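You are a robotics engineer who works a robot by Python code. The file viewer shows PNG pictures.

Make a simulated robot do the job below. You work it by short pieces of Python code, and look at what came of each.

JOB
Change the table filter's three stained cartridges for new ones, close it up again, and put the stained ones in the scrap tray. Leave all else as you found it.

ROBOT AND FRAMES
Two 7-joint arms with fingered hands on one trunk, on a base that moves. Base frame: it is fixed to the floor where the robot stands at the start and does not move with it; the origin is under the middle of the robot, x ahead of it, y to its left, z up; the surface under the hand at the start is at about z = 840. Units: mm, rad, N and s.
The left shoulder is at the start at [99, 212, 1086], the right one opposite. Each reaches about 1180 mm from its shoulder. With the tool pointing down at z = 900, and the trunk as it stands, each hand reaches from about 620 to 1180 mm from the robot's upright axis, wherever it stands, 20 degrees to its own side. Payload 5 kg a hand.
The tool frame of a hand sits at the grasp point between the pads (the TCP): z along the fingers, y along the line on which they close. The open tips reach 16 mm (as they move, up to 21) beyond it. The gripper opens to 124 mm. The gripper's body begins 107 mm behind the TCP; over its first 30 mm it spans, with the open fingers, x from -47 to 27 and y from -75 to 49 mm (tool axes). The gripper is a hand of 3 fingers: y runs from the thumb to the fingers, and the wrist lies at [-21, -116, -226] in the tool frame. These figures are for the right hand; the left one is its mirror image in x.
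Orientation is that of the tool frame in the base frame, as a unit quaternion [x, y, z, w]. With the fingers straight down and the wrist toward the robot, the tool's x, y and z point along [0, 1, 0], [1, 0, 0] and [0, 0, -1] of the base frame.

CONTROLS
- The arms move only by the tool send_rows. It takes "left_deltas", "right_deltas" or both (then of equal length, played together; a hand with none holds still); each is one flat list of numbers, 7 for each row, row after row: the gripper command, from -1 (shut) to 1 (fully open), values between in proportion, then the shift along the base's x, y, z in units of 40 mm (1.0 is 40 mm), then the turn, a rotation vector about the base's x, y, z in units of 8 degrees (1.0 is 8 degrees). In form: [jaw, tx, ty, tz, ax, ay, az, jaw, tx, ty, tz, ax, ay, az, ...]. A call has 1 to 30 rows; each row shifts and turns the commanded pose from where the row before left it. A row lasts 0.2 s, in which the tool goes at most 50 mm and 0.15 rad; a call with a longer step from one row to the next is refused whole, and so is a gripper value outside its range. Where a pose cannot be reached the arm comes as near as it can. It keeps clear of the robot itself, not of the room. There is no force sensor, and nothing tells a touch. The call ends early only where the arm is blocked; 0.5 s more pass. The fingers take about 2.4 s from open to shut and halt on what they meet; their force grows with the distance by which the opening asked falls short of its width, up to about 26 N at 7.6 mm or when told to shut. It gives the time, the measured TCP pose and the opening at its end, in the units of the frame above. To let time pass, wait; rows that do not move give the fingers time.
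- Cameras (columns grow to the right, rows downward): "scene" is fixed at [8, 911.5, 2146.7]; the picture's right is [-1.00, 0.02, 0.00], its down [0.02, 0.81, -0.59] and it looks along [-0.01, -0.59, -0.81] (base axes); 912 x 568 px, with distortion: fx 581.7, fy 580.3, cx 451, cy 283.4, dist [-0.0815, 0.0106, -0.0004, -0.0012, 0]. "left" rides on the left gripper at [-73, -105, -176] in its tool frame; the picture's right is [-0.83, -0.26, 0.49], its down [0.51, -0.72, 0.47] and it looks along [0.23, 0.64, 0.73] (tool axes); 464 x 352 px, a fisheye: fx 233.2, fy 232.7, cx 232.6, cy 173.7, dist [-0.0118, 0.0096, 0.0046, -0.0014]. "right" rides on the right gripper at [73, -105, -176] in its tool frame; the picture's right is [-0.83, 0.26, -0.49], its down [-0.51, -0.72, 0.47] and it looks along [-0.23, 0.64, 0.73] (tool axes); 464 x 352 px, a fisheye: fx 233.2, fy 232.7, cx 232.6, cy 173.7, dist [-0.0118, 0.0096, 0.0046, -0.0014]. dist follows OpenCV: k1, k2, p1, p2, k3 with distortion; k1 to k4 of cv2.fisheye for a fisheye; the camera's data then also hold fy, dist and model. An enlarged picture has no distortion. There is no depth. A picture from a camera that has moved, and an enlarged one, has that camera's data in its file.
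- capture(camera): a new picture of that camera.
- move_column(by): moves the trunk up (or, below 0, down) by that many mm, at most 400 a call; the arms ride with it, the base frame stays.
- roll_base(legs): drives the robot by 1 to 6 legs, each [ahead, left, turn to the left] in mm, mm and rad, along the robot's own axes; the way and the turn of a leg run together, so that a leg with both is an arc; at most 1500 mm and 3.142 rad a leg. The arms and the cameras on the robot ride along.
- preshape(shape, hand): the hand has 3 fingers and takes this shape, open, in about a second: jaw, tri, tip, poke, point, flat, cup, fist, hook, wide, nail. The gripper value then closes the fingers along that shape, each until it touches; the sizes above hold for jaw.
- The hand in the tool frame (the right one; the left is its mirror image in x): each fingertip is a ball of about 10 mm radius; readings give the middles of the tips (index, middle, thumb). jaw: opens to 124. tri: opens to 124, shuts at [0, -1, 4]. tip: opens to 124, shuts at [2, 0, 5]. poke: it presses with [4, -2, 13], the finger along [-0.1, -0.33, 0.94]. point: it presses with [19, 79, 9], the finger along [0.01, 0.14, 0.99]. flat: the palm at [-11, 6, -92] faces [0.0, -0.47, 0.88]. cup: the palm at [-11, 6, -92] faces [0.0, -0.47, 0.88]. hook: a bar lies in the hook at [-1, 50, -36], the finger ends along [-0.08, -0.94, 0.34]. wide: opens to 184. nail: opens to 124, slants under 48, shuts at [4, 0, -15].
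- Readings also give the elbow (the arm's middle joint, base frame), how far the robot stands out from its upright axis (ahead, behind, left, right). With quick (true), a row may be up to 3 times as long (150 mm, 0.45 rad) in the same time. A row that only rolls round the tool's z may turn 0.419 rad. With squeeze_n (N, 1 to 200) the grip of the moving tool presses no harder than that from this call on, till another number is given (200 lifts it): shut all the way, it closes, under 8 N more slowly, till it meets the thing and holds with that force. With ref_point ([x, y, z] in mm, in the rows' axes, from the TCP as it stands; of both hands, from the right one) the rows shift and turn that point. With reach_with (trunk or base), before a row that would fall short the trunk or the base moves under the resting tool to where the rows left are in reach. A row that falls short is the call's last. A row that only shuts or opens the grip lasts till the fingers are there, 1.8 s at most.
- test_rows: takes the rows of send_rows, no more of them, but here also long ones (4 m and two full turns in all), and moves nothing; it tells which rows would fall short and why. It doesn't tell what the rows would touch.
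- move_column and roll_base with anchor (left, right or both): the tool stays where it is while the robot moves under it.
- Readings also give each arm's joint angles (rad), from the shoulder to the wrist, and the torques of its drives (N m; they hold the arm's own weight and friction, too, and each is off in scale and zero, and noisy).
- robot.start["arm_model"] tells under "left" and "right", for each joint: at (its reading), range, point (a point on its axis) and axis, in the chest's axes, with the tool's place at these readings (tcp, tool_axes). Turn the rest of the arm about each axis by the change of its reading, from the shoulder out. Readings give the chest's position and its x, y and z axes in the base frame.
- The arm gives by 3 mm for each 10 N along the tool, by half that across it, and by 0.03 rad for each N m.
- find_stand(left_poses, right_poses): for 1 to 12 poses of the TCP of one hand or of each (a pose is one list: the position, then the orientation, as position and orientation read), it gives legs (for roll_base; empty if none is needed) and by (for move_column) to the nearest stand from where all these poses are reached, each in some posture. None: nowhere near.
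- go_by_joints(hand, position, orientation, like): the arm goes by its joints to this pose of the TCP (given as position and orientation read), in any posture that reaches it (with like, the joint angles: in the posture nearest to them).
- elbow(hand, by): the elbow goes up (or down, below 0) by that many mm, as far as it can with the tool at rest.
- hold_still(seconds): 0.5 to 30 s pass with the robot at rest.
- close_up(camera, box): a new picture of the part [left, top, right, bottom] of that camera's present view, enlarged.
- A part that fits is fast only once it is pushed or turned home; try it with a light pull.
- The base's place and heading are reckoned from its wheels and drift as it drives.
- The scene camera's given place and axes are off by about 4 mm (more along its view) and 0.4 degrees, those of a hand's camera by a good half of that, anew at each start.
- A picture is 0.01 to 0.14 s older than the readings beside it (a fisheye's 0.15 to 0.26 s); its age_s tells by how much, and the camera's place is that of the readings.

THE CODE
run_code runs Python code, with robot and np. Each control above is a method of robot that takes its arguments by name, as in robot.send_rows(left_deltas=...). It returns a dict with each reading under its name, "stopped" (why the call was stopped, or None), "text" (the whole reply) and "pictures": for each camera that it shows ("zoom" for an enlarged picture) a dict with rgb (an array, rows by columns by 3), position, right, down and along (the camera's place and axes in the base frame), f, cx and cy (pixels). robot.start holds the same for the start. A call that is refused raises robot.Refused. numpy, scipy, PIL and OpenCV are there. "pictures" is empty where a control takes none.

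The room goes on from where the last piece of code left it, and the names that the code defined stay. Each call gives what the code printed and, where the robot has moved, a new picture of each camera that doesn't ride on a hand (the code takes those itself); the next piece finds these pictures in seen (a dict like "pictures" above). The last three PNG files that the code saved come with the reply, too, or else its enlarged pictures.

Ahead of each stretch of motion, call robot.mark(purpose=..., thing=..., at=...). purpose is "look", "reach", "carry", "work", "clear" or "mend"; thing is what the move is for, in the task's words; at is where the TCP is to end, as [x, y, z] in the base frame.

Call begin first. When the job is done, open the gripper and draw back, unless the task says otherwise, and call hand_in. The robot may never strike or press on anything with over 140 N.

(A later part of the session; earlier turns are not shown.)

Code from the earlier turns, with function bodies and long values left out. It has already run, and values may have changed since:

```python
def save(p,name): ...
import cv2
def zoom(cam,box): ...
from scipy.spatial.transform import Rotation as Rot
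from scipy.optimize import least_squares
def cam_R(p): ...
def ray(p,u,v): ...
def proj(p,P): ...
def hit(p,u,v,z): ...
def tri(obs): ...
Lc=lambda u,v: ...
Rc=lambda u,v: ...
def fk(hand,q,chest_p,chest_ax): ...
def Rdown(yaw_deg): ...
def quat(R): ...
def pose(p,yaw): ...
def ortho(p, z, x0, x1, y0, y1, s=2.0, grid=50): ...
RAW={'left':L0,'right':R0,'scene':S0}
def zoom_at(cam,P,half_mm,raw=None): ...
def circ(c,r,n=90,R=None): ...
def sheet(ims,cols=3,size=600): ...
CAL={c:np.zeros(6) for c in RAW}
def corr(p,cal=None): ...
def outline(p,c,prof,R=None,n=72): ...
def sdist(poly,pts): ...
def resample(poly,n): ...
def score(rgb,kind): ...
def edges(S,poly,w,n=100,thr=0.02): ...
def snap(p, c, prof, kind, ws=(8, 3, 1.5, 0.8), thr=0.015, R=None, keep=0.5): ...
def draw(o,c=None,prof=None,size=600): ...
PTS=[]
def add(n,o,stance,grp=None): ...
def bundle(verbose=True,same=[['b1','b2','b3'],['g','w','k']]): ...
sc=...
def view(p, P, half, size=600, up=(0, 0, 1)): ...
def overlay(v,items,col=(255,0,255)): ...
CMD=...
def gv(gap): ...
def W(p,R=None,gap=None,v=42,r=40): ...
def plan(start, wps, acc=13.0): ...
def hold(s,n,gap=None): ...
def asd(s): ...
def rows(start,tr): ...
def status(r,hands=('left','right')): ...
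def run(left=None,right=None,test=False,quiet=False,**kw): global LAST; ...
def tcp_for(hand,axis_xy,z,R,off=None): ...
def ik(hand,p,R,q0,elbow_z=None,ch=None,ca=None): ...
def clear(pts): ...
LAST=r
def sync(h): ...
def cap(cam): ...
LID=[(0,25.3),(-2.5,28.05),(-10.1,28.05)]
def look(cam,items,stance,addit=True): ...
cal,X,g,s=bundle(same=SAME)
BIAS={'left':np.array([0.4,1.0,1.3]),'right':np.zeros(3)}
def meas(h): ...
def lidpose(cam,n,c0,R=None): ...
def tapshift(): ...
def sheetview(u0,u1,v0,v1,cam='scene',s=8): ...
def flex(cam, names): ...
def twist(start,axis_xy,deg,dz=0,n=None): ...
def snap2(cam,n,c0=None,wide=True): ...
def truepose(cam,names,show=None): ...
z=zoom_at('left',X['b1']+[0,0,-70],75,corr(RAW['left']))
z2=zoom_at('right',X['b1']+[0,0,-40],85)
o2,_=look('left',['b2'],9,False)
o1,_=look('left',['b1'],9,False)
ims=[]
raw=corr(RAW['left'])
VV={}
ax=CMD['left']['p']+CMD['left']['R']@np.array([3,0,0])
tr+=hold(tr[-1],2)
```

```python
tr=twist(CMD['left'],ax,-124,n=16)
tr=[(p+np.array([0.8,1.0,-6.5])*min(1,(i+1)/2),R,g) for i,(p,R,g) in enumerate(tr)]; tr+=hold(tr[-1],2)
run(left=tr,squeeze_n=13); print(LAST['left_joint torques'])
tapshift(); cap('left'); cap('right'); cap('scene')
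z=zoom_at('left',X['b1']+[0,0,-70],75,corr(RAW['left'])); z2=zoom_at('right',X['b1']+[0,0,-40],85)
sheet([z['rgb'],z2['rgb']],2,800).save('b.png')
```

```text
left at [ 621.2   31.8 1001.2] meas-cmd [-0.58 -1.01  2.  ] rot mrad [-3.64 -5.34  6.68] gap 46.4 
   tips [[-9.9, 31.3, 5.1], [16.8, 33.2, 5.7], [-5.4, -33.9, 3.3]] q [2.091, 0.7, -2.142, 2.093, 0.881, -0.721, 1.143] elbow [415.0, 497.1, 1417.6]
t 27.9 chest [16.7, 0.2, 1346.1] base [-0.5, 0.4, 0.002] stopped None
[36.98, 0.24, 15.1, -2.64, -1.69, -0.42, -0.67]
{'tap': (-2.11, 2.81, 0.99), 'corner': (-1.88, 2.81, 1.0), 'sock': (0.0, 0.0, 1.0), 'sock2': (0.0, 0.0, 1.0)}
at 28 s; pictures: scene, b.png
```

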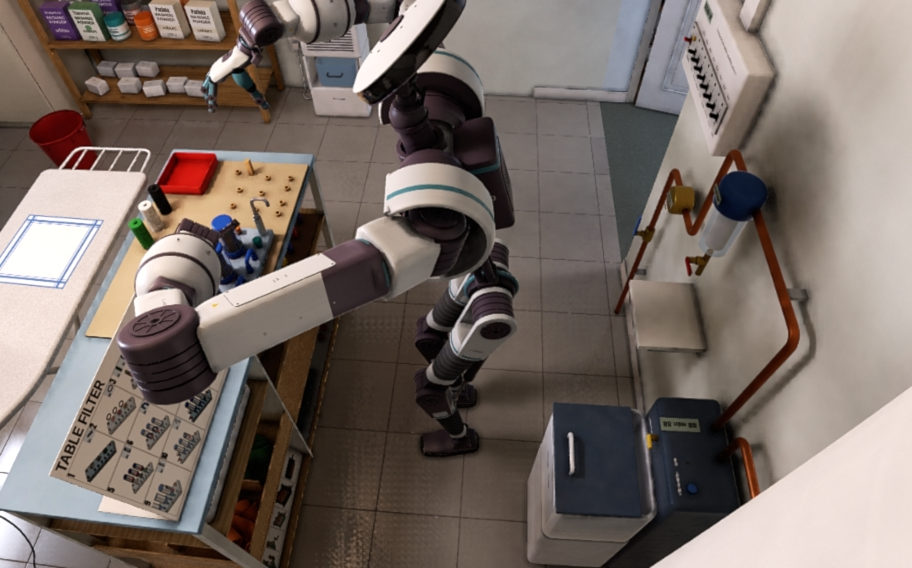

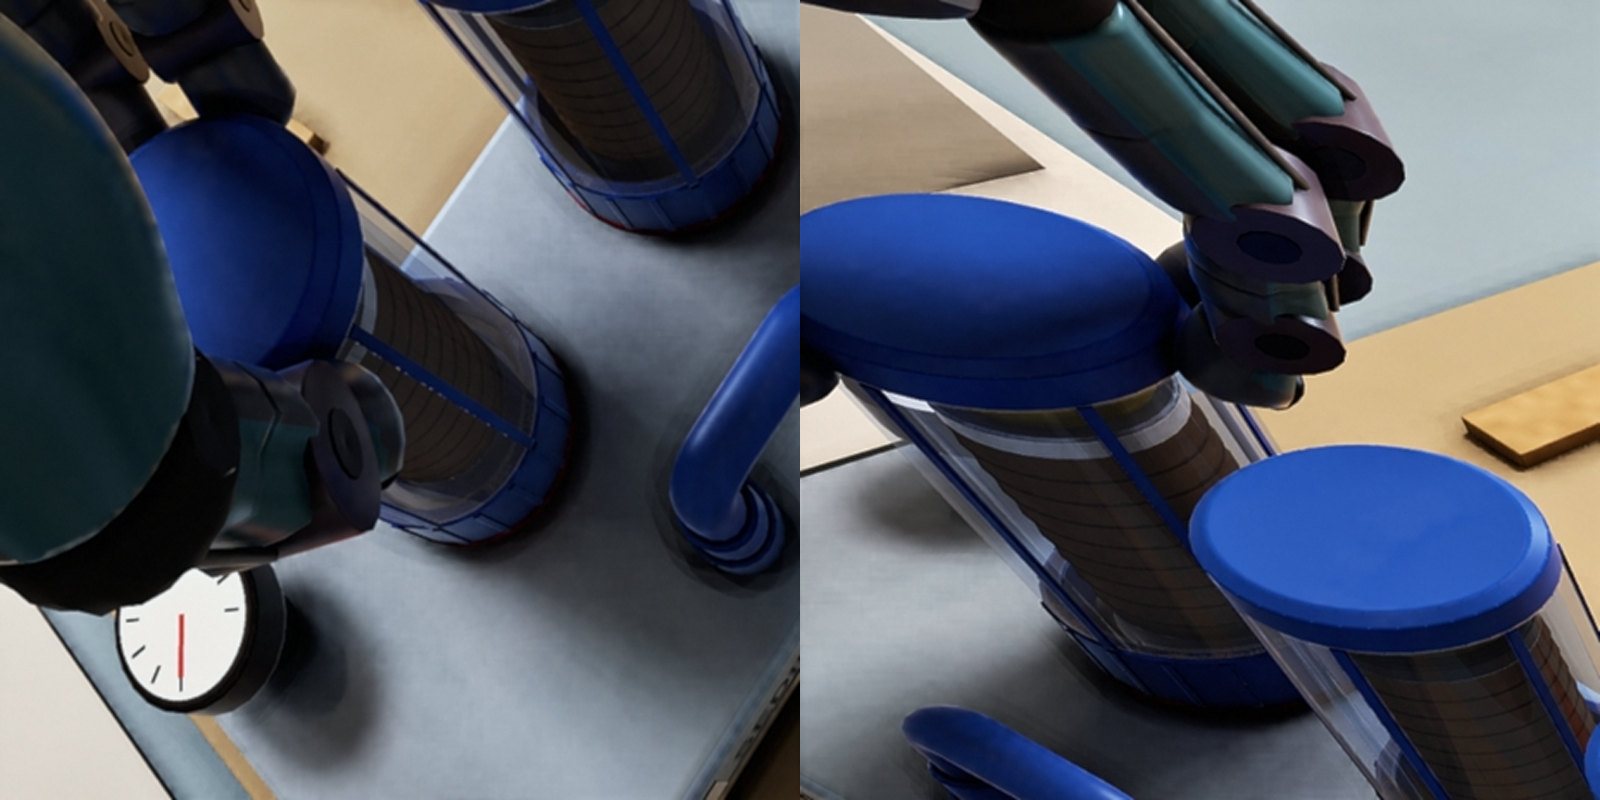

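```python
def ribs():
    cap('right'); P=np.array([625,37,960.]); zz=zoom_at('right',P,60,corr(RAW['right'])); v=view(zz,P,50,700)
    return np.clip(v['rgb']*1.6,0,255).astype(np.uint8)
im0=ribs()
ax=CMD['left']['p']+CMD['left']['R']@np.array([3,0,0])
tr=twist(CMD['left'],ax,-24,n=4); tr+=hold(tr[-1],2)
run(left=tr); print(LAST['left_joint torques'])
tapshift(); im1=ribs(); sheet([im0,im1],2,700).save('a.png')
```

```text
left at [ 619.6   33.2 1001.2] meas-cmd [-1.34 -0.54  2.  ] rot mrad [-3.54 -1.71 14.28] gap 46.1 
   tips [[-9.6, 31.2, 4.6], [15.5, 34.1, 5.0], [-5.8, -33.3, 3.2]] q [2.1, 0.719, -2.155, 1.997, 1.347, -0.49, 0.365] elbow [408.1, 504.6, 1418.4]
t 29.3 chest [14.4, -0.6, 1346.2] base [-0.5, 0.4, 0.002] stopped None
[37.56, -1.47, 16.64, -6.68, -1.8, 0.92, -0.94]
{'tap': (-2.34, 3.05, 0.99), 'corner': (-1.88, 3.05, 1.0), 'sock': (0.0, 0.0, 1.0), 'sock2': (0.0, 0.0, 1.0)}
at 29 s; pictures: scene, a.png
```

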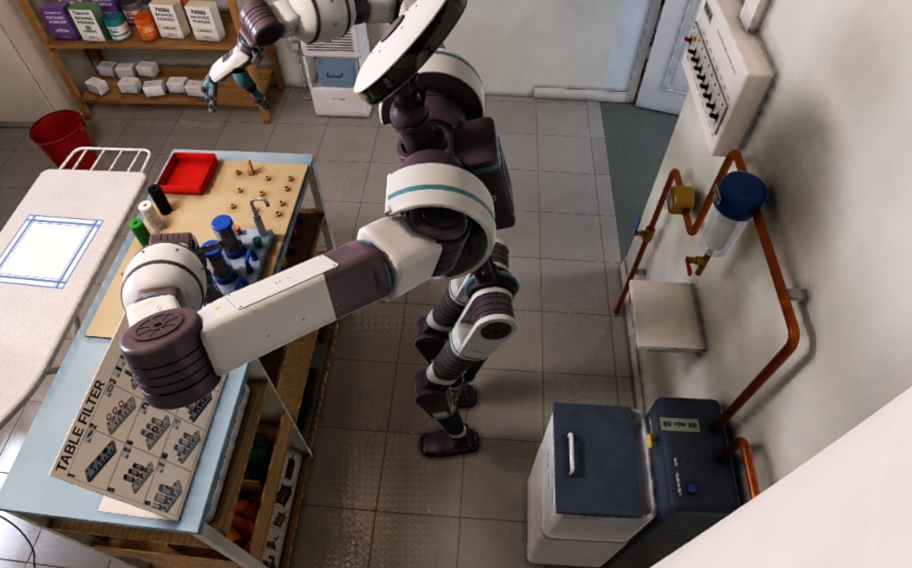

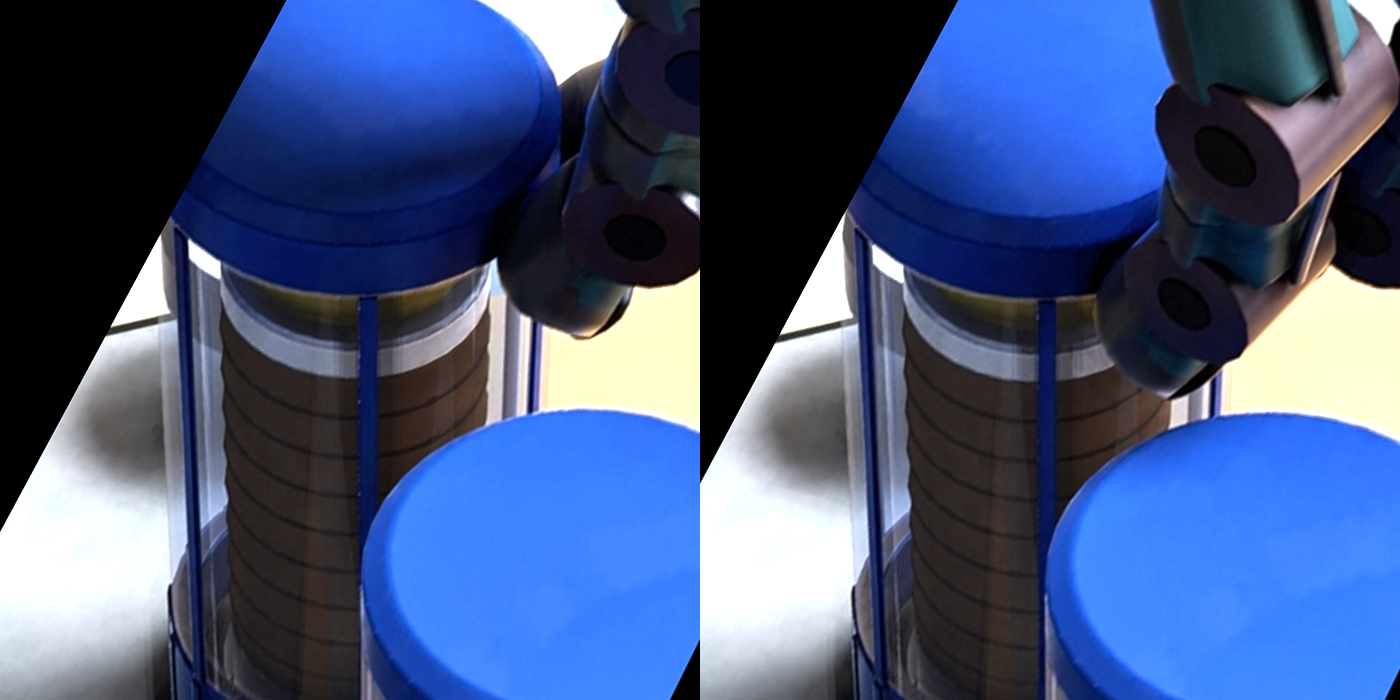

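```python
LOOSE={('left',1):3.0}
def bundle(verbose=True,same=None):
    names=sorted({o['n'] for o in PTS}); grps=sorted({o['grp'] for o in PTS if o['grp']}); sts=sorted({o['st'] for o in PTS if o['st'][0]!='scene'},key=str); cams=['left','right','scene']
    X0=np.array([X[n] if n in X else np.mean([o['c0'] for o in PTS if o['n']==n],0) for n in names])
    def unp(x):
        cal={c:x[6*k:6*k+6] for k,c in enumerate(cams)}; i=18
        XX=dict(zip(names,x[i:i+3*len(names)].reshape(-1,3))); i+=3*len(names)
        g=dict(zip(grps,x[i:i+len(grps)])); i+=len(grps)
        s=dict(zip(sts,x[i:].reshape(-1,6))); return cal,XX,g,s
    for o in PTS:
        if 'dc' not in o:
            q=corr(o['p'],{o['p']['cam']:np.zeros(6)}); o['R0']=cam_R(q); o['dc']=o['R0']@ray(q,*o['uv'])
    def res(x,full=False):
        cal,XX,g,s=unp(x); r=[]; info=[]; cache={}
        for o in PTS:
            if o['st'] not in cache:
                c=cal[o['p']['cam']]+s.get(o['st'],0); cache[o['st']]=(c,Rot.from_rotvec(c[3:]*1e-3).as_matrix())
            c,dR=cache[o['st']]
            d=(dR@o['R0']).T@o['dc']; v=XX[o['n']]-(o['p']['position']+o['R0'].T@c[:3]); e=v-d*(v@d)
            r+=list(e/0.25); er=0
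            if o['grp']: er=(v@d)/(o['rng']*g[o['grp']])-1; r.append(er/0.008)
            if full: info.append((o['n'],o['st'],float(round(np.linalg.norm(e),2)),float(round(er*100,1))))
        for c in cams: r+=list(cal[c]/(np.array([4,4,7,6,6,6])*(1.0 if c=='scene' else 0.55)))
        for k,v in s.items(): r+=list(v/np.array([.5,.5,.5,1.5,1.5,1.5])/LOOSE.get(k,1))
        for grp in same:
            grp=[n for n in grp if n in XX]
            for a,b in zip(grp,grp[1:]): r.append((XX[a][2]-XX[b][2])/0.15)
        for t in TRIPLES:
            if all(n in XX for n in t): r+=list((XX[t[0]]+XX[t[2]]-2*XX[t[1]])/0.2); r.append((np.linalg.norm(XX[t[0]]-XX[t[2]])-180)/0.15)
        return info if full else np.array(r)
    x0=np.r_[np.concatenate([CAL[c] for c in cams]),X0.ravel(),np.ones(len(grps)),np.zeros(6*len(sts))]
    sol=least_squares(res,x0,loss='soft_l1',f_scale=2.0,max_nfev=25); cal,XX,g,s=unp(sol.x)
    CAL.update(cal); X.update(XX)
    if verbose:
        print('cal',cal); print({k:round(float(v),4) for k,v in g.items()}); print([i for i in res(sol.x,True) if i[2]>0.5 or abs(i[3])>2])
        print({n:XX[n] for n in names if n[0]!='s'}); print({k:v.round(1) for k,v in s.items()})
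TRIPLES=[('b1','b2','b3'),('b1m','b2m','b3m')]
for n in ['b1','b2','b3']: X[n+'m']=X[n]+[1.7,3.3,0]
SAME=[['b1','b2','b3','b1m','b2m','b3m'],['g','w','k'],list(sc)]
cap('left');cap('right');cap('scene')
_,d1=look('left',['b2m','b3m','g','w','s1'],3); _,d2=look('right',['b2m','b3m','g','w','s1','s4'],3); _,d3=look('scene',['b3m','b2m'],0)
o=snap(zoom_at('right',X['b1m'],42,corr(RAW['right'])),X['b1m'],LID,'blue',ws=(3,1.5,0.8)); add('b1m',o,('right',3))
sheet(d1+d2+d3+[draw(o)],5,380).save('a.png')
bundle(same=SAME)
for d in (-120,-150,-180): run(left=twist(CMD['left'],CMD['left']['p'],d,n=15),test=True)
```

```text
b2m left lateral [-0.55 -1.3   0.67] range -0.7 96 0.2
b3m left lateral [-0.9  -1.27  1.13] range -3.6 88 0.23
g left lateral [-0.59 -2.09  1.56] range -0.0 7 0.16
w left lateral [-1.34 -2.42  1.47] range -12.3 76 0.19
Traceback (most recent call last):
  File "code17", line 12, in look
    z=zoom_at(cam,X[n],h,raw); o=snap(z,X[n],prof,kind,ws=ws); out[n]=o
                                 ~~~~^^^^^^^^^^^^^^^^^^^^^^^^
  File "code9", line 60, in snap
    x=least_squares(res,x,loss='cauchy',f_scale=max(0.2,w/6)).x
      ~~~~~~~~~~~~~^^^^^^^^^^^^^^^^^^^^^^^^^^^^^^^^^^^^^^^^^^
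  File "code9", line 59, in res
    def res(x): return np.r_[sdist(outline(pc,c+x,prof,R),E)/ppm,(x@d)/(15 if k<1 else 60)*3]
                             ~~~~~^^^^^^^^^^^^^^^^^^^^^^^^^^
  File "code9", line 23, in sdist
    return (pts@nrm.T-np.sum(poly[ok]*nrm,1)).max(1)
            ~~~^~~~~~
ValueError: matmul: Input operand 1 has a mismatch in its core dimension 0, with gufunc signature (n?,k),(k,m?)->(n?,m?) (size 2 is different from 0)
at 29 s; pictures: 266_zoom.png, 267_zoom.png, 268_zoom.png
```

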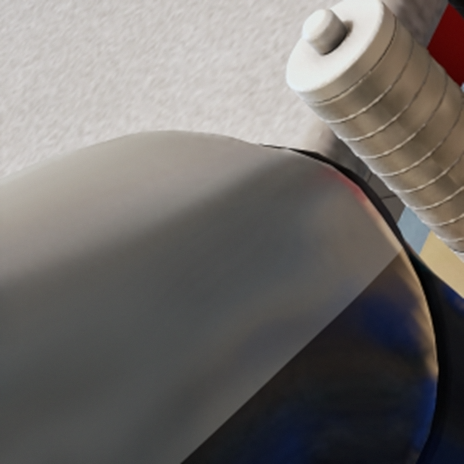

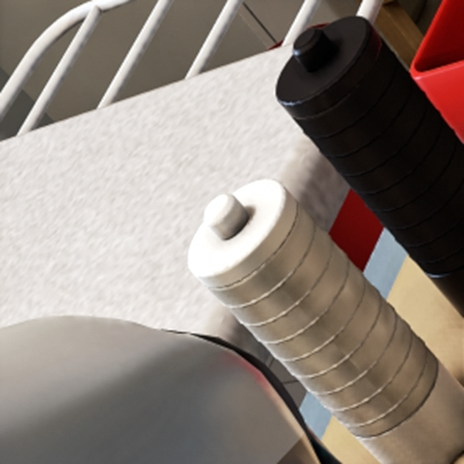

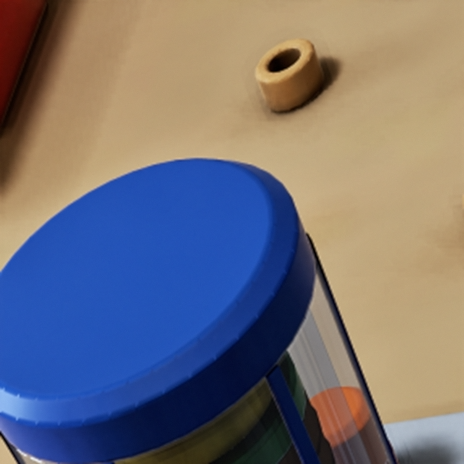

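```python
PTS[:]=[o for o in PTS if not (o['st']==('left',3) and o['n'] in ('g','w'))]
d1=[]
for n in ['w','s2','s3','s5']:
    try:
        o=snap2('left',n) if n=='w' else snap(zoom_at('left',X[n],18,corr(RAW['left'])),X[n],[(0,5.2)],'dark',ws=(4,2,1,0.6))
        v=X[n]-corr(RAW['left'])['position']; v/=np.linalg.norm(v); d=o['c']-X[n]; print(n,d-v*(d@v),len(o['E'])); d1.append(draw(o))
        if len(o['E'])>85: add(n,o,('left',3))
    except Exception as e: print(n,'failed',e)
_,d2=look('right',['b2m','b3m','g','w','s1','s4'],3); _,d3=look('scene',['b3m','b2m'],0)
o=snap(zoom_at('right',X['b1m'],42,corr(RAW['right'])),X['b1m'],LID,'blue',ws=(3,1.5,0.8))
sheet(d1+d2+d3+[draw(o)],5,380).save('a.png')
bundle(same=SAME)
for d in (-120,-150,-180): run(left=twist(CMD['left'],CMD['left']['p'],d,n=15),test=True)
```

```text
w [ -1.86 -29.84  42.68] 38
s2 [ 0.4   1.82 -2.68] 16
s3 [ 0.72  1.62 -2.57] 26
s5 [-1.83 -1.53  2.63] 100
b2m right lateral [-2.08  0.81 -0.3 ] range -0.1 90 0.13
b3m right lateral [-1.99  0.9  -0.37] range 2.1 95 0.12
g right lateral [-1.36  0.34 -1.32] range 1.1 88 0.15
w right lateral [-1.43  0.18 -1.45] range -3.1 100 0.07
s1 right lateral [-1.49  0.14 -0.62] range -64.6 100 0.11
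s4 right lateral [-1.37  0.12 -0.16] range -62.0 98 0.17
b3m scene lateral [ 0.23  0.74 -0.57] range -4.7 97 0.19
b2m scene lateral [ 0.23  0.76 -0.52] range -8.4 65 0.12
cal {'left': array([-0.22, -0.67,  0.7 ,  1.89,  1.73,  2.26]), 'right': array([-0.46,  0.82, -0.54,  5.89,  0.66, -2.2 ]), 'scene': array([-1.71, -0.04, -2.93,  1.46,  4.53,  2.76])}
{'cart': 1.0027, 'gauge': 1.0339, 'lid': 1.0013}
[]
{'b1': array([ 622.41,   33.21, 1008.62]), 'b2': array([ 613.57,  -56.34, 1008.62]), 'b2m': array([ 615.1 ,  -51.85, 1008.6 ]), 'b3': array([ 604.71, -145.89, 1008.61]), 'b3m': array([ 606.23, -141.41, 1008.59]), 'g': array([ 888.98, -199.2 ,  948.76]), 'gauge': array([639.18, 101.96, 920.18]), 'k': array([ 875.08, -338.51,  948.79]), 'w': array([ 882.07, -268.7 ,  948.75])}
{('left', 0): array([-0.2, -0. , -0.1, -0.4,  0. ,  0.2]), ('left', 1): array([ 0.1, -1.1, -0.6, -1.1, -1.3, -0.3]), ('left', 3): array([0.2, 0.1, 0.2, 1. , 0.5, 0.3]), ('right', 0): array([-0.3,  0.3, -0. ,  0.6,  0.3,  0.1]), ('right', 1): array([-0. ,  0.2, -0. ,  0.9,  0.6,  0.2]), ('right', 3): array([ 0.3, -0.5,  0. , -0.6, -0.8, -0.7])}
15 rows: every row is in reach
left fingertips at the last pose, as now bent (base frame): [[591.0, 44.0, 997.0], [588.0, 18.0, 997.0], [655.0, 40.0, 999.0]]
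15 rows: every row is in reach
left fingertips at the last pose, as now bent (base frame): [[600.0, 58.0, 997.0], [584.0, 37.0, 997.0], [654.0, 23.0, 999.0]]
15 rows: every row is in reach
left fingertips at the last pose, as now bent (base frame): [[615.0, 66.0, 997.0], [591.0, 56.0, 997.0], [644.0, 9.0, 999.0]]
at 29 s; pictures: scene, a.png
```

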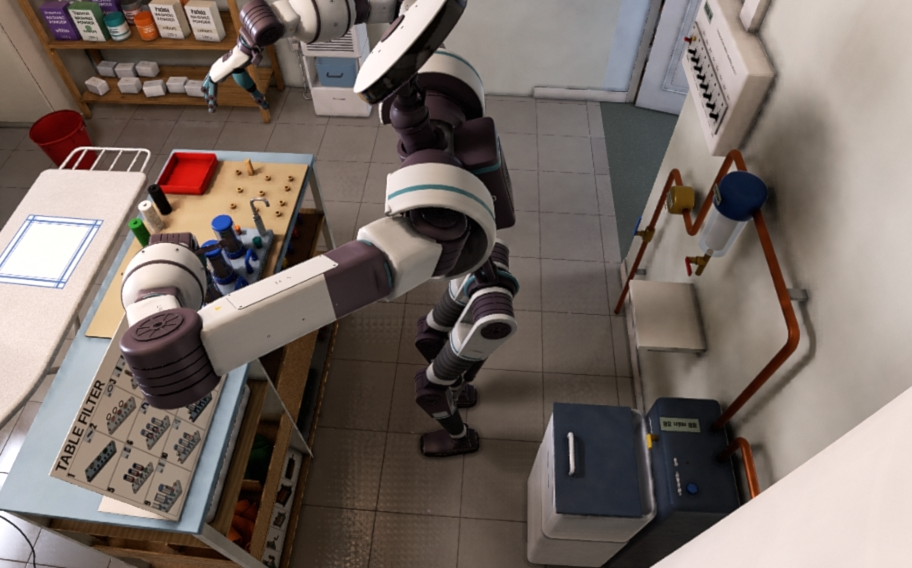

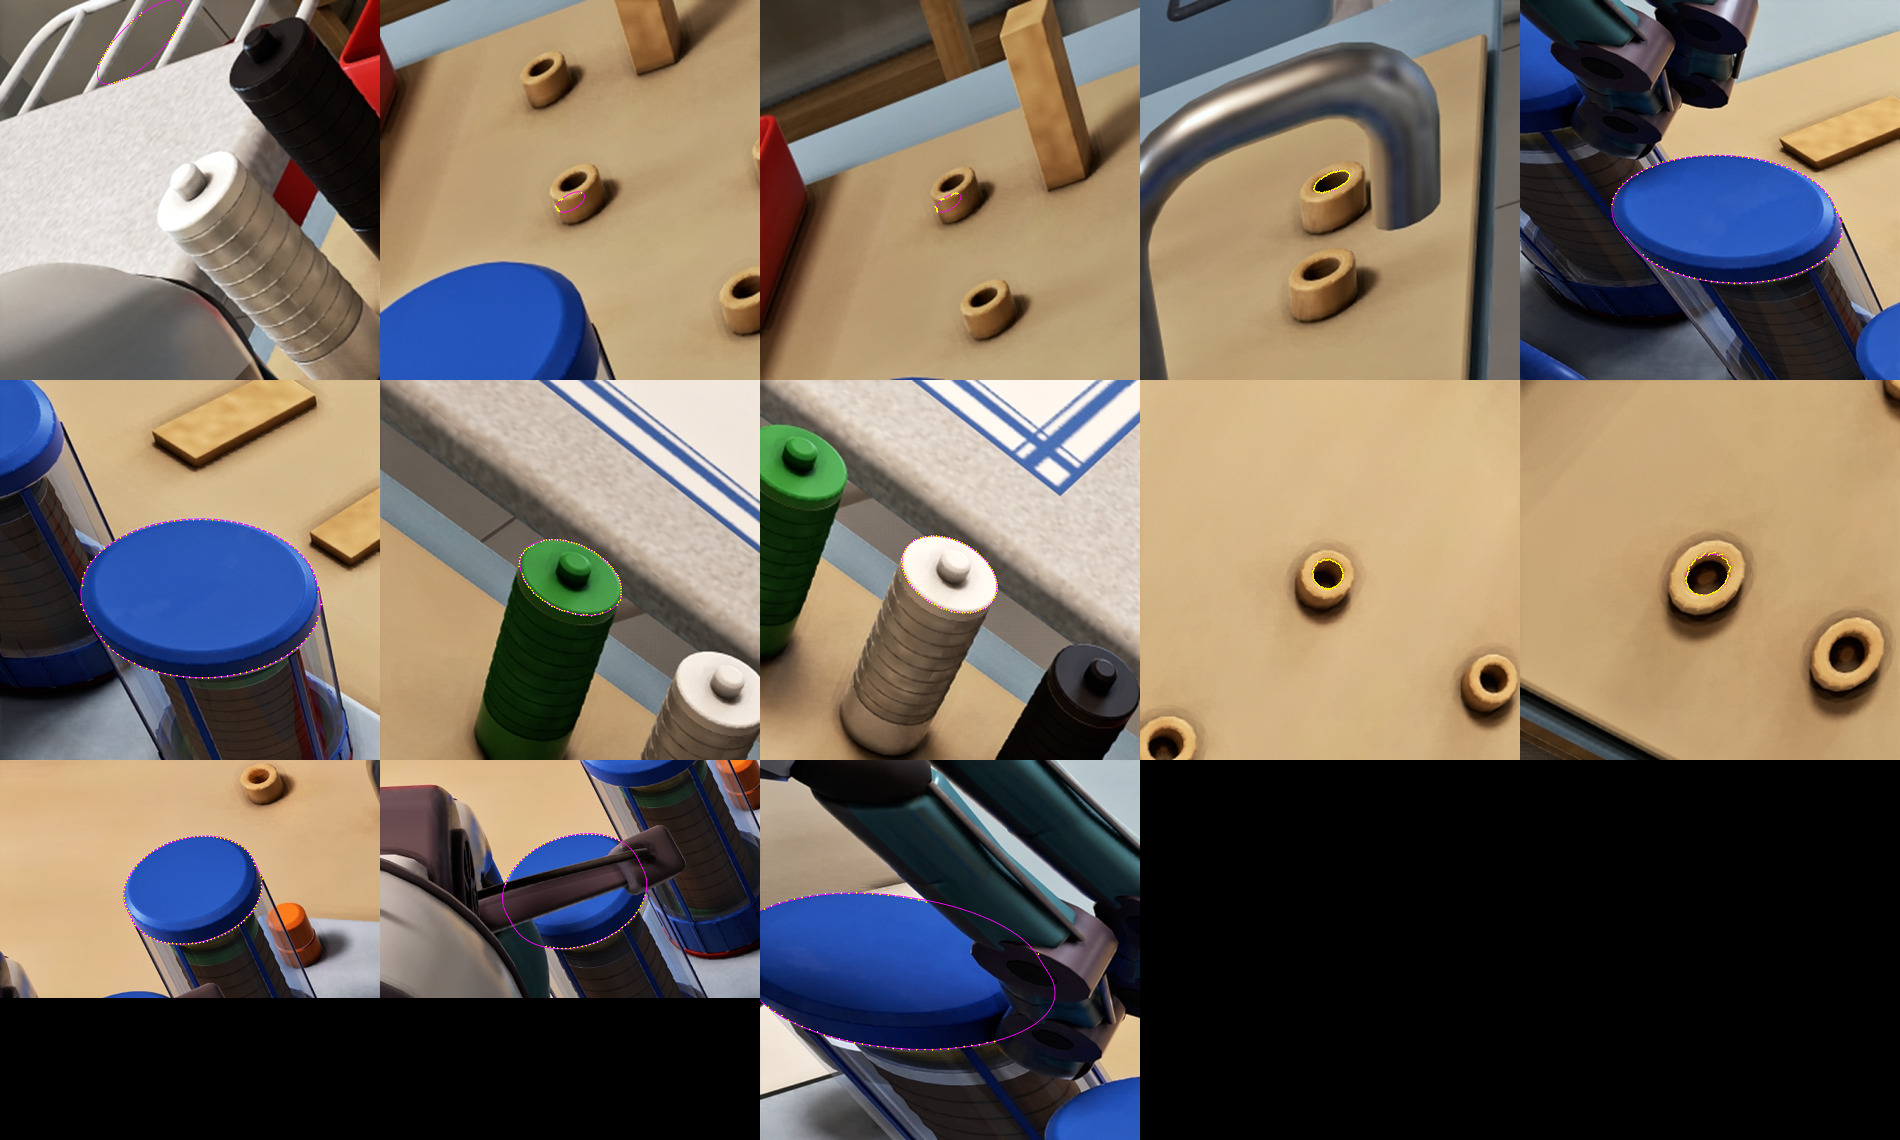

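```python
X['b1m']=2*X['b2m']-X['b3m']
BIAS['left']=np.array([0.4,1.0,1.5])
def yaw_of(h):
    R=CMD[h]['R']; return np.degrees(np.arctan2(R[1,1],R[0,1]))
def roll(start,deg,vmax=16,acc=5):
    n=2
    while True:
        w=np.minimum(vmax,np.minimum(acc*(np.arange(n)+1),acc*(n-np.arange(n))))
        if w.sum()>=abs(deg): break
        n+=1
    a=np.cumsum(w)/w.sum()*deg
    return [(start['p'].copy(),Rot.from_euler('z',x,degrees=True).as_matrix()@start['R'],start['gap']) for x in a]
def seq(start,*steps):
    tr=[]; s=start
    for f in steps:
        tr+=f(s); s=asd(tr[-1])
    return tr
def shift(d,n=1,gap=None,turn=0):
    return lambda s:[(s['p']+np.array(d,float)*(i+1)/n,Rot.from_euler('z',turn*(i+1)/n,degrees=True).as_matrix()@s['R'],s['gap'] if gap is None else gap) for i in range(n)]
Hd=lambda n,gap=None:(lambda s:hold(s,n,gap))
Ro=lambda deg,**k:(lambda s:roll(s,deg,**k))
Go=lambda *wps,**k:(lambda s:plan(s,list(wps),**k))
robot.mark(purpose='work',thing='sediment bowl',at=[624,38,998])
c=np.r_[X['b1m'][:2],997]-BIAS['left']
tr=seq(CMD['left'],Hd(1,59),shift(c-CMD['left']['p'],2,turn=-12),Ro(-143),Hd(1))
run(left=tr,squeeze_n=200); print('yaw',yaw_of('left'))
cap('left'); look('left',['b1m'],4,False)
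save(dict(rgb=cv2.resize(RAW['left']['rgb'],None,fx=2,fy=2,interpolation=cv2.INTER_CUBIC)),'c.png'); tapshift()
```

```text
left at [623.1  37.2 998.6] meas-cmd [-0.47  0.49  3.1 ] rot mrad [1.81 4.45 4.42] gap 59.3 
   tips [[-9.7, 40.3, 4.8], [16.0, 39.5, 4.9], [-0.7, -40.7, 3.6]] q [1.859, 0.314, -1.857, 1.47, 1.957, -1.855, -2.597] elbow [500.1, 326.4, 1340.4]
t 33.6 chest [14.2, 0.2, 1346.6] base [-0.5, 0.4, 0.002] stopped None
yaw 145.28539716156644
b1m left lateral [ 0.79 -2.52 -0.61] range -2.4 57 0.12
{'tap': (-2.11, 3.05, 0.99), 'corner': (-1.88, 3.05, 1.0), 'sock': (0.0, 0.0, 1.0), 'sock2': (0.0, 0.0, 1.0)}
at 34 s; pictures: scene, c.png
```

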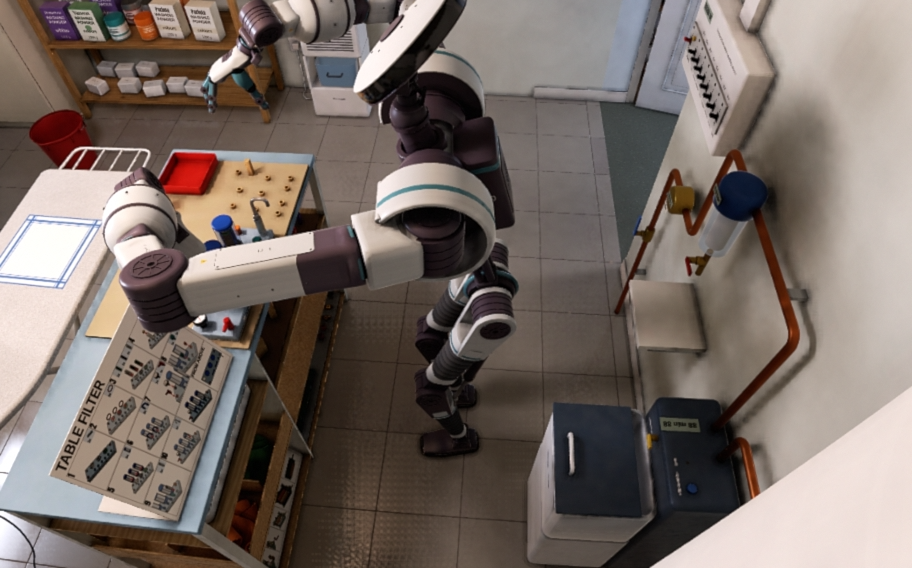

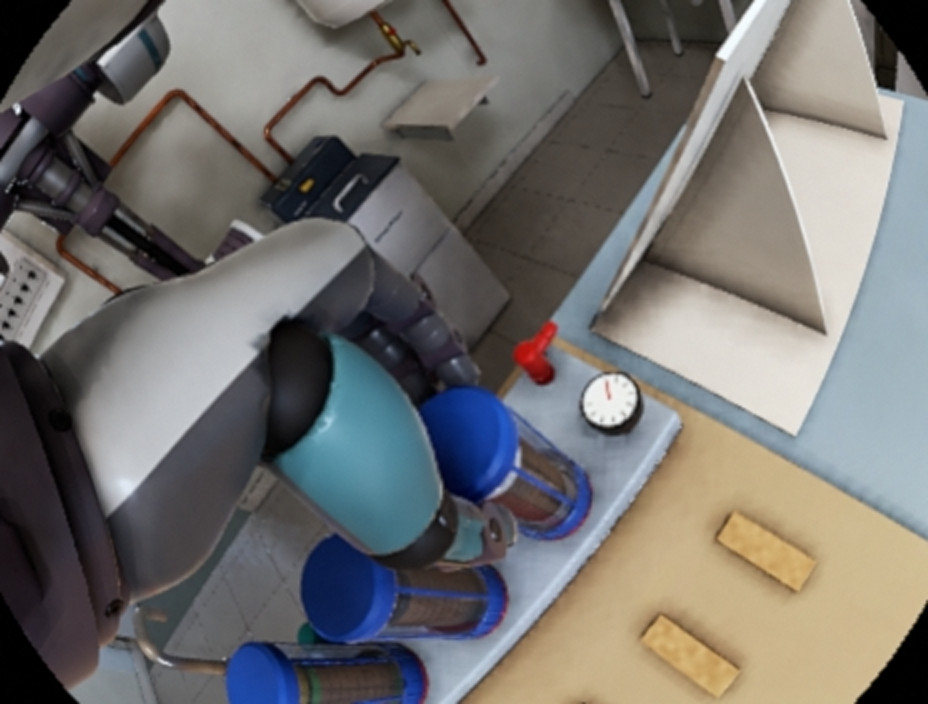

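```python
print(RAW['left']['age_s'])
X['gaugem']=X['gauge']+[1.5,4.5,0]
o,ds=look('left',['b1m','b2m','b3m'],4,False)
raw=corr(RAW['left']); og=snap(zoom_at('left',X['gaugem'],28,raw),X['gaugem'],[(0,16.54)],'bright',ws=(5,2,1,0.6)); print(og['c']-X['gaugem'])
cap('scene'); os_=snap(zoom_at('scene',X['gaugem'],28,corr(RAW['scene'])),X['gaugem'],[(0,16.54)],'bright',ws=(3,2,1,0.6)); print(os_['c']-X['gaugem'],len(os_['E']))
sheet(ds+[draw(og),draw(os_)],5,380).save('a.png')
```

```text
0.197
b1m left lateral [ 0.78 -2.53 -0.6 ] range -2.5 57 0.12
b2m left lateral [ 1.36 -2.69  0.34] range -1.8 72 0.21
b3m left lateral [ 1.95 -2.29  0.77] range -3.8 82 0.19
[ 2.55 -2.17  1.28]
[ 0.04 -0.19 -0.09] 44
at 34 s; pictures: a.png
```

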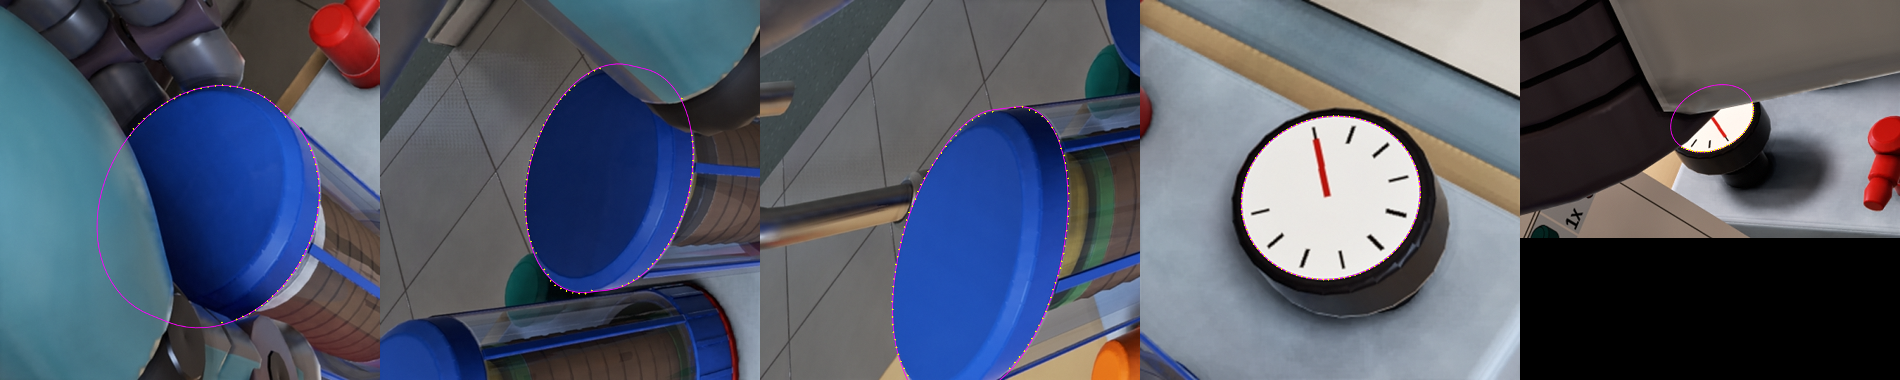

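```python
for n in ['b1m','b2m','b3m']: add(n,o[n],('left',4))
add('gaugem',og,('left',4)); add('gaugem',os_,('scene',0))
SAME.append(['gauge','gaugem'])
bundle(same=SAME)
```

```text
cal {'left': array([ 0.06, -1.39,  2.12,  1.79,  1.25,  2.56]), 'right': array([ 0.26,  0.97,  0.3 ,  5.97, -0.08, -2.19]), 'scene': array([-1.86, -0.22, -3.17,  1.52,  4.7 ,  2.36])}
{'cart': 1.0035, 'gauge': 1.0345, 'lid': 1.0018}
[]
{'b1': array([ 623.41,   32.24, 1007.99]), 'b1m': array([ 624.75,   36.55, 1008.01]), 'b2': array([ 614.54,  -57.33, 1008.  ]), 'b2m': array([ 615.92,  -52.99, 1008.01]), 'b3': array([ 605.63, -146.89, 1008.01]), 'b3m': array([ 607.09, -142.55, 1007.99]), 'g': array([ 890.13, -200.4 ,  948.17]), 'gauge': array([640.22, 101.  , 919.47]), 'gaugem': array([641.8 , 105.63, 919.48]), 'k': array([ 876.23, -339.84,  948.21]), 'w': array([ 883.21, -269.96,  948.16])}
{('left', 0): array([-0. , -0.1, -0.5, -0.5, -0.6,  0.5]), ('left', 1): array([ 0.5, -1.2, -1.1, -1.6, -1. , -0.6]), ('left', 3): array([-0.2,  0.2,  0.2,  1.1,  1. ,  0.1]), ('left', 4): array([ 0.2, -0. ,  0.4, -0. ,  0. ,  0. ]), ('right', 0): array([-0.2,  0.2, -0. ,  0.7,  0.3,  0. ]), ('right', 1): array([-0. ,  0.2, -0.1,  1. ,  0.6,  0.2]), ('right', 3): array([ 0.3, -0.4,  0.1, -0.7, -0.9, -0.7])}
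at 34 s; pictures: none, as the robot has not moved
```

```python
robot.mark(purpose='work',thing='sediment bowl',at=[625,37,1000])
c=np.r_[X['b1m'][:2],997]-np.array([0.0,0.5,2.7])
tr=seq(CMD['left'],shift(c-CMD['left']['p'],1,gap=52),Hd(1,0),shift([0,0,2.5],1,turn=3),shift([0,0,2.5],1,turn=7),Ro(190,vmax=13),Hd(2))
run(left=tr); print('yaw',yaw_of('left'),LAST['left_joint torques'])
tapshift()
def foot(n,cam='right',gain=2.0):
    cap(cam); raw=corr(RAW[cam]); c=np.r_[X[n][:2],893]
    zf=zoom_at(cam,c,42,raw); v=view(zf,c,42,700); return np.clip(v['rgb']*gain,0,255).astype(np.uint8)
sheet([foot('b1m'),foot('b1m','left',1.5)],2,700).save('a.png')
```

```text
left at [ 624.6   36.3 1001.1] meas-cmd [-0.15  0.25  1.8 ] rot mrad [-5.93 -1.25 -1.36] gap 43.5 
   tips [[-9.0, 32.7, 5.7], [16.6, 31.0, 4.6], [0.0, -34.8, 3.6]] q [1.911, 0.71, -1.927, 2.122, 0.785, -1.089, 1.422] elbow [422.0, 496.8, 1355.5]
t 38.5 chest [14.0, 0.5, 1346.3] base [-0.5, 0.4, 0.002] stopped None
yaw -14.714602838433562 [38.78, -0.3, 17.82, -2.2, -2.65, -0.11, -0.1]
{'tap': (-2.11, 3.05, 0.99), 'corner': (-2.11, 2.81, 1.0), 'sock': (0.0, 0.0, 1.0), 'sock2': (0.0, 0.0, 1.0)}
at 39 s; pictures: scene, a.png
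```

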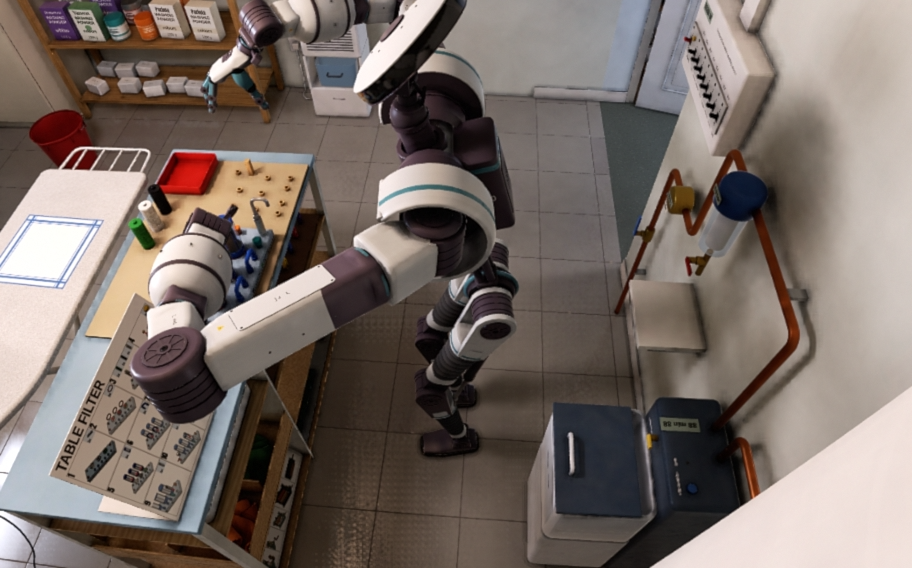

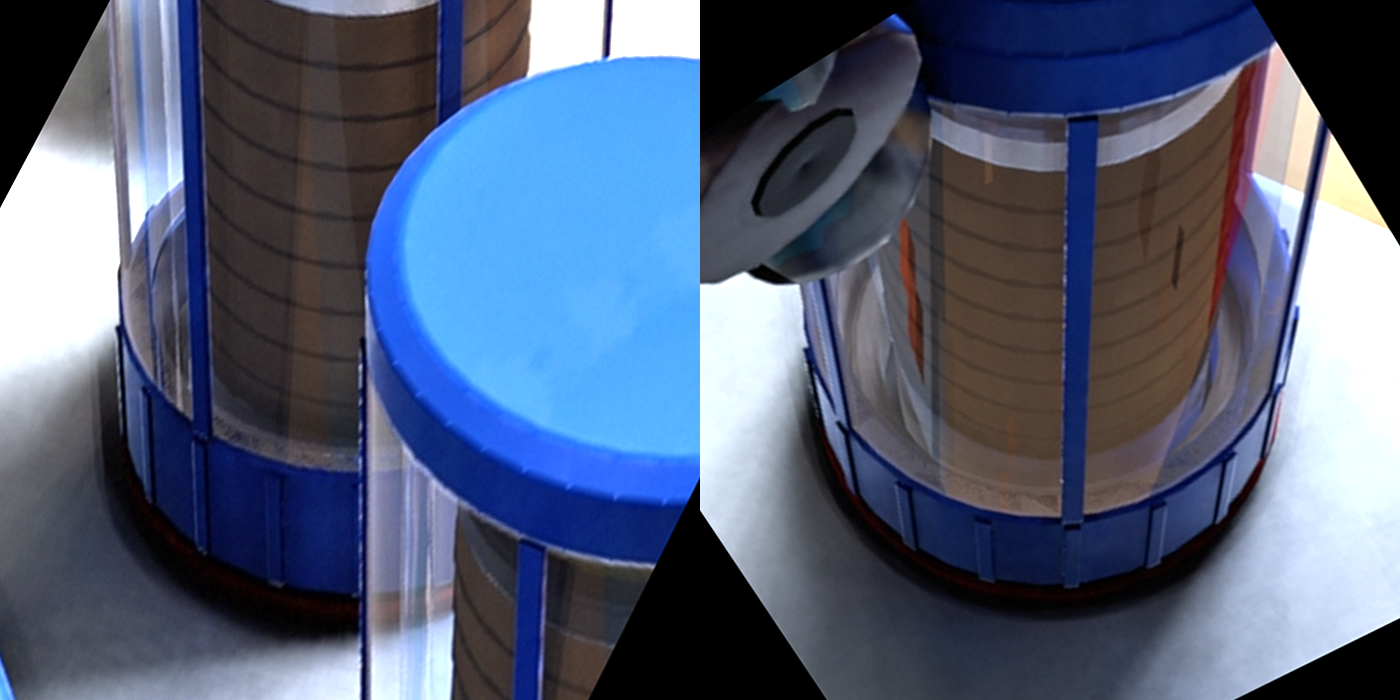

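```python
robot.mark(purpose='work',thing='sediment bowl',at=[625,37,1005])
tr=seq(CMD['left'],shift([0,0,5.5],2,turn=10),Hd(2))
run(left=tr); print('yaw',yaw_of('left'),LAST['left_joint torques'])
sheet([foot('b1m'),foot('b1m','left',1.5)],2,700).save('a.png')
```

```text
left at [ 625.2   35.6 1002.1] meas-cmd [ 0.45 -0.45 -2.7 ] rot mrad [-2.79 -1.88  1.65] gap 43.3 
   tips [[-9.0, 32.7, 5.7], [16.6, 31.0, 4.6], [0.0, -34.8, 3.6]] q [1.904, 0.674, -1.911, 2.129, 0.777, -1.234, 1.597] elbow [431.8, 483.5, 1354.0]
t 39.5 chest [16.7, -0.3, 1346.4] base [-0.5, 0.4, 0.002] stopped None
yaw -4.714602838433562 [44.34, 0.91, 22.38, -1.51, -3.76, -0.86, -0.04]
at 40 s; pictures: scene, a.png
```

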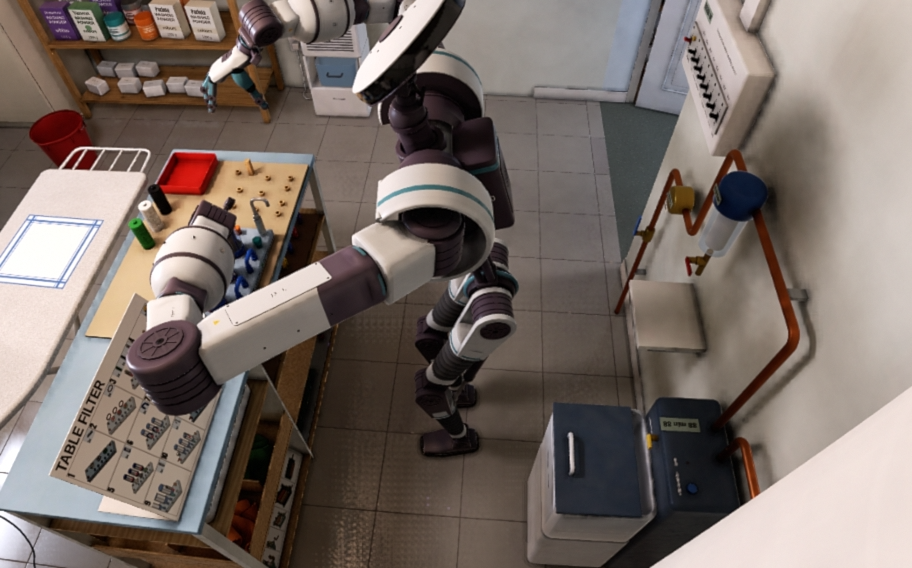

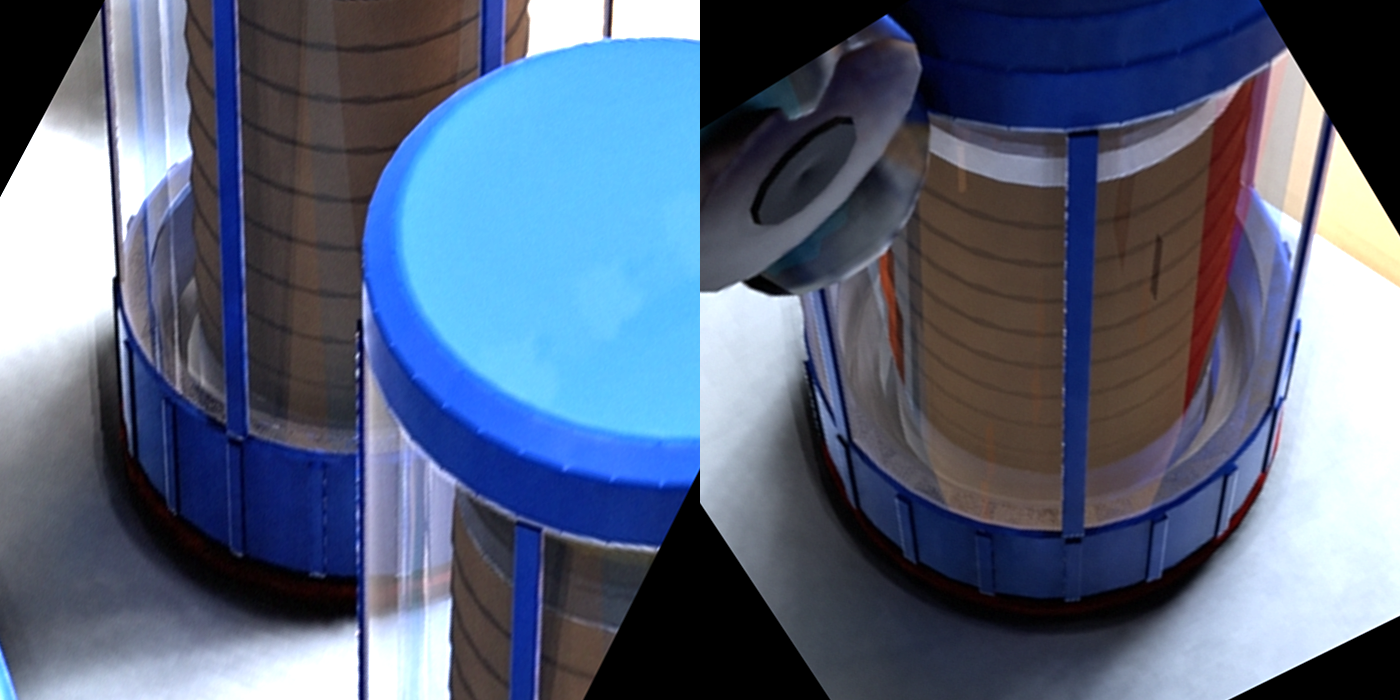

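```python
robot.mark(purpose='work',thing='sediment bowl',at=[625,37,1005])
tr=seq(CMD['left'],Ro(88,vmax=13),Hd(2))
run(left=tr); print('yaw',yaw_of('left'),LAST['left_joint torques']); tapshift()
sheet([foot('b1m'),foot('b1m','left',1.2)],2,700).save('a.png')
```

```text
left at [ 625.4   36.  1002.5] meas-cmd [ 0.65 -0.05 -2.3 ] rot mrad [ 3.88 -2.15 -0.91] gap 42.9 
   tips [[-9.0, 32.7, 5.7], [15.7, 31.8, 5.3], [0.8, -35.3, 3.8]] q [2.0, 0.295, -2.014, 1.777, 1.494, -1.784, 2.902] elbow [496.5, 322.8, 1404.1]
t 42.1 chest [16.7, 1.1, 1347.4] base [-0.5, 0.4, 0.002] stopped None
yaw 83.28539716156644 [47.26, 0.16, 17.17, -2.1, -1.2, -2.54, -0.06]
{'tap': (-2.34, 3.05, 0.98), 'corner': (2.58, -6.8, 0.34), 'sock': (0.0, 0.0, 1.0), 'sock2': (0.0, 0.0, 1.0)}
at 42 s; pictures: scene, a.png
```

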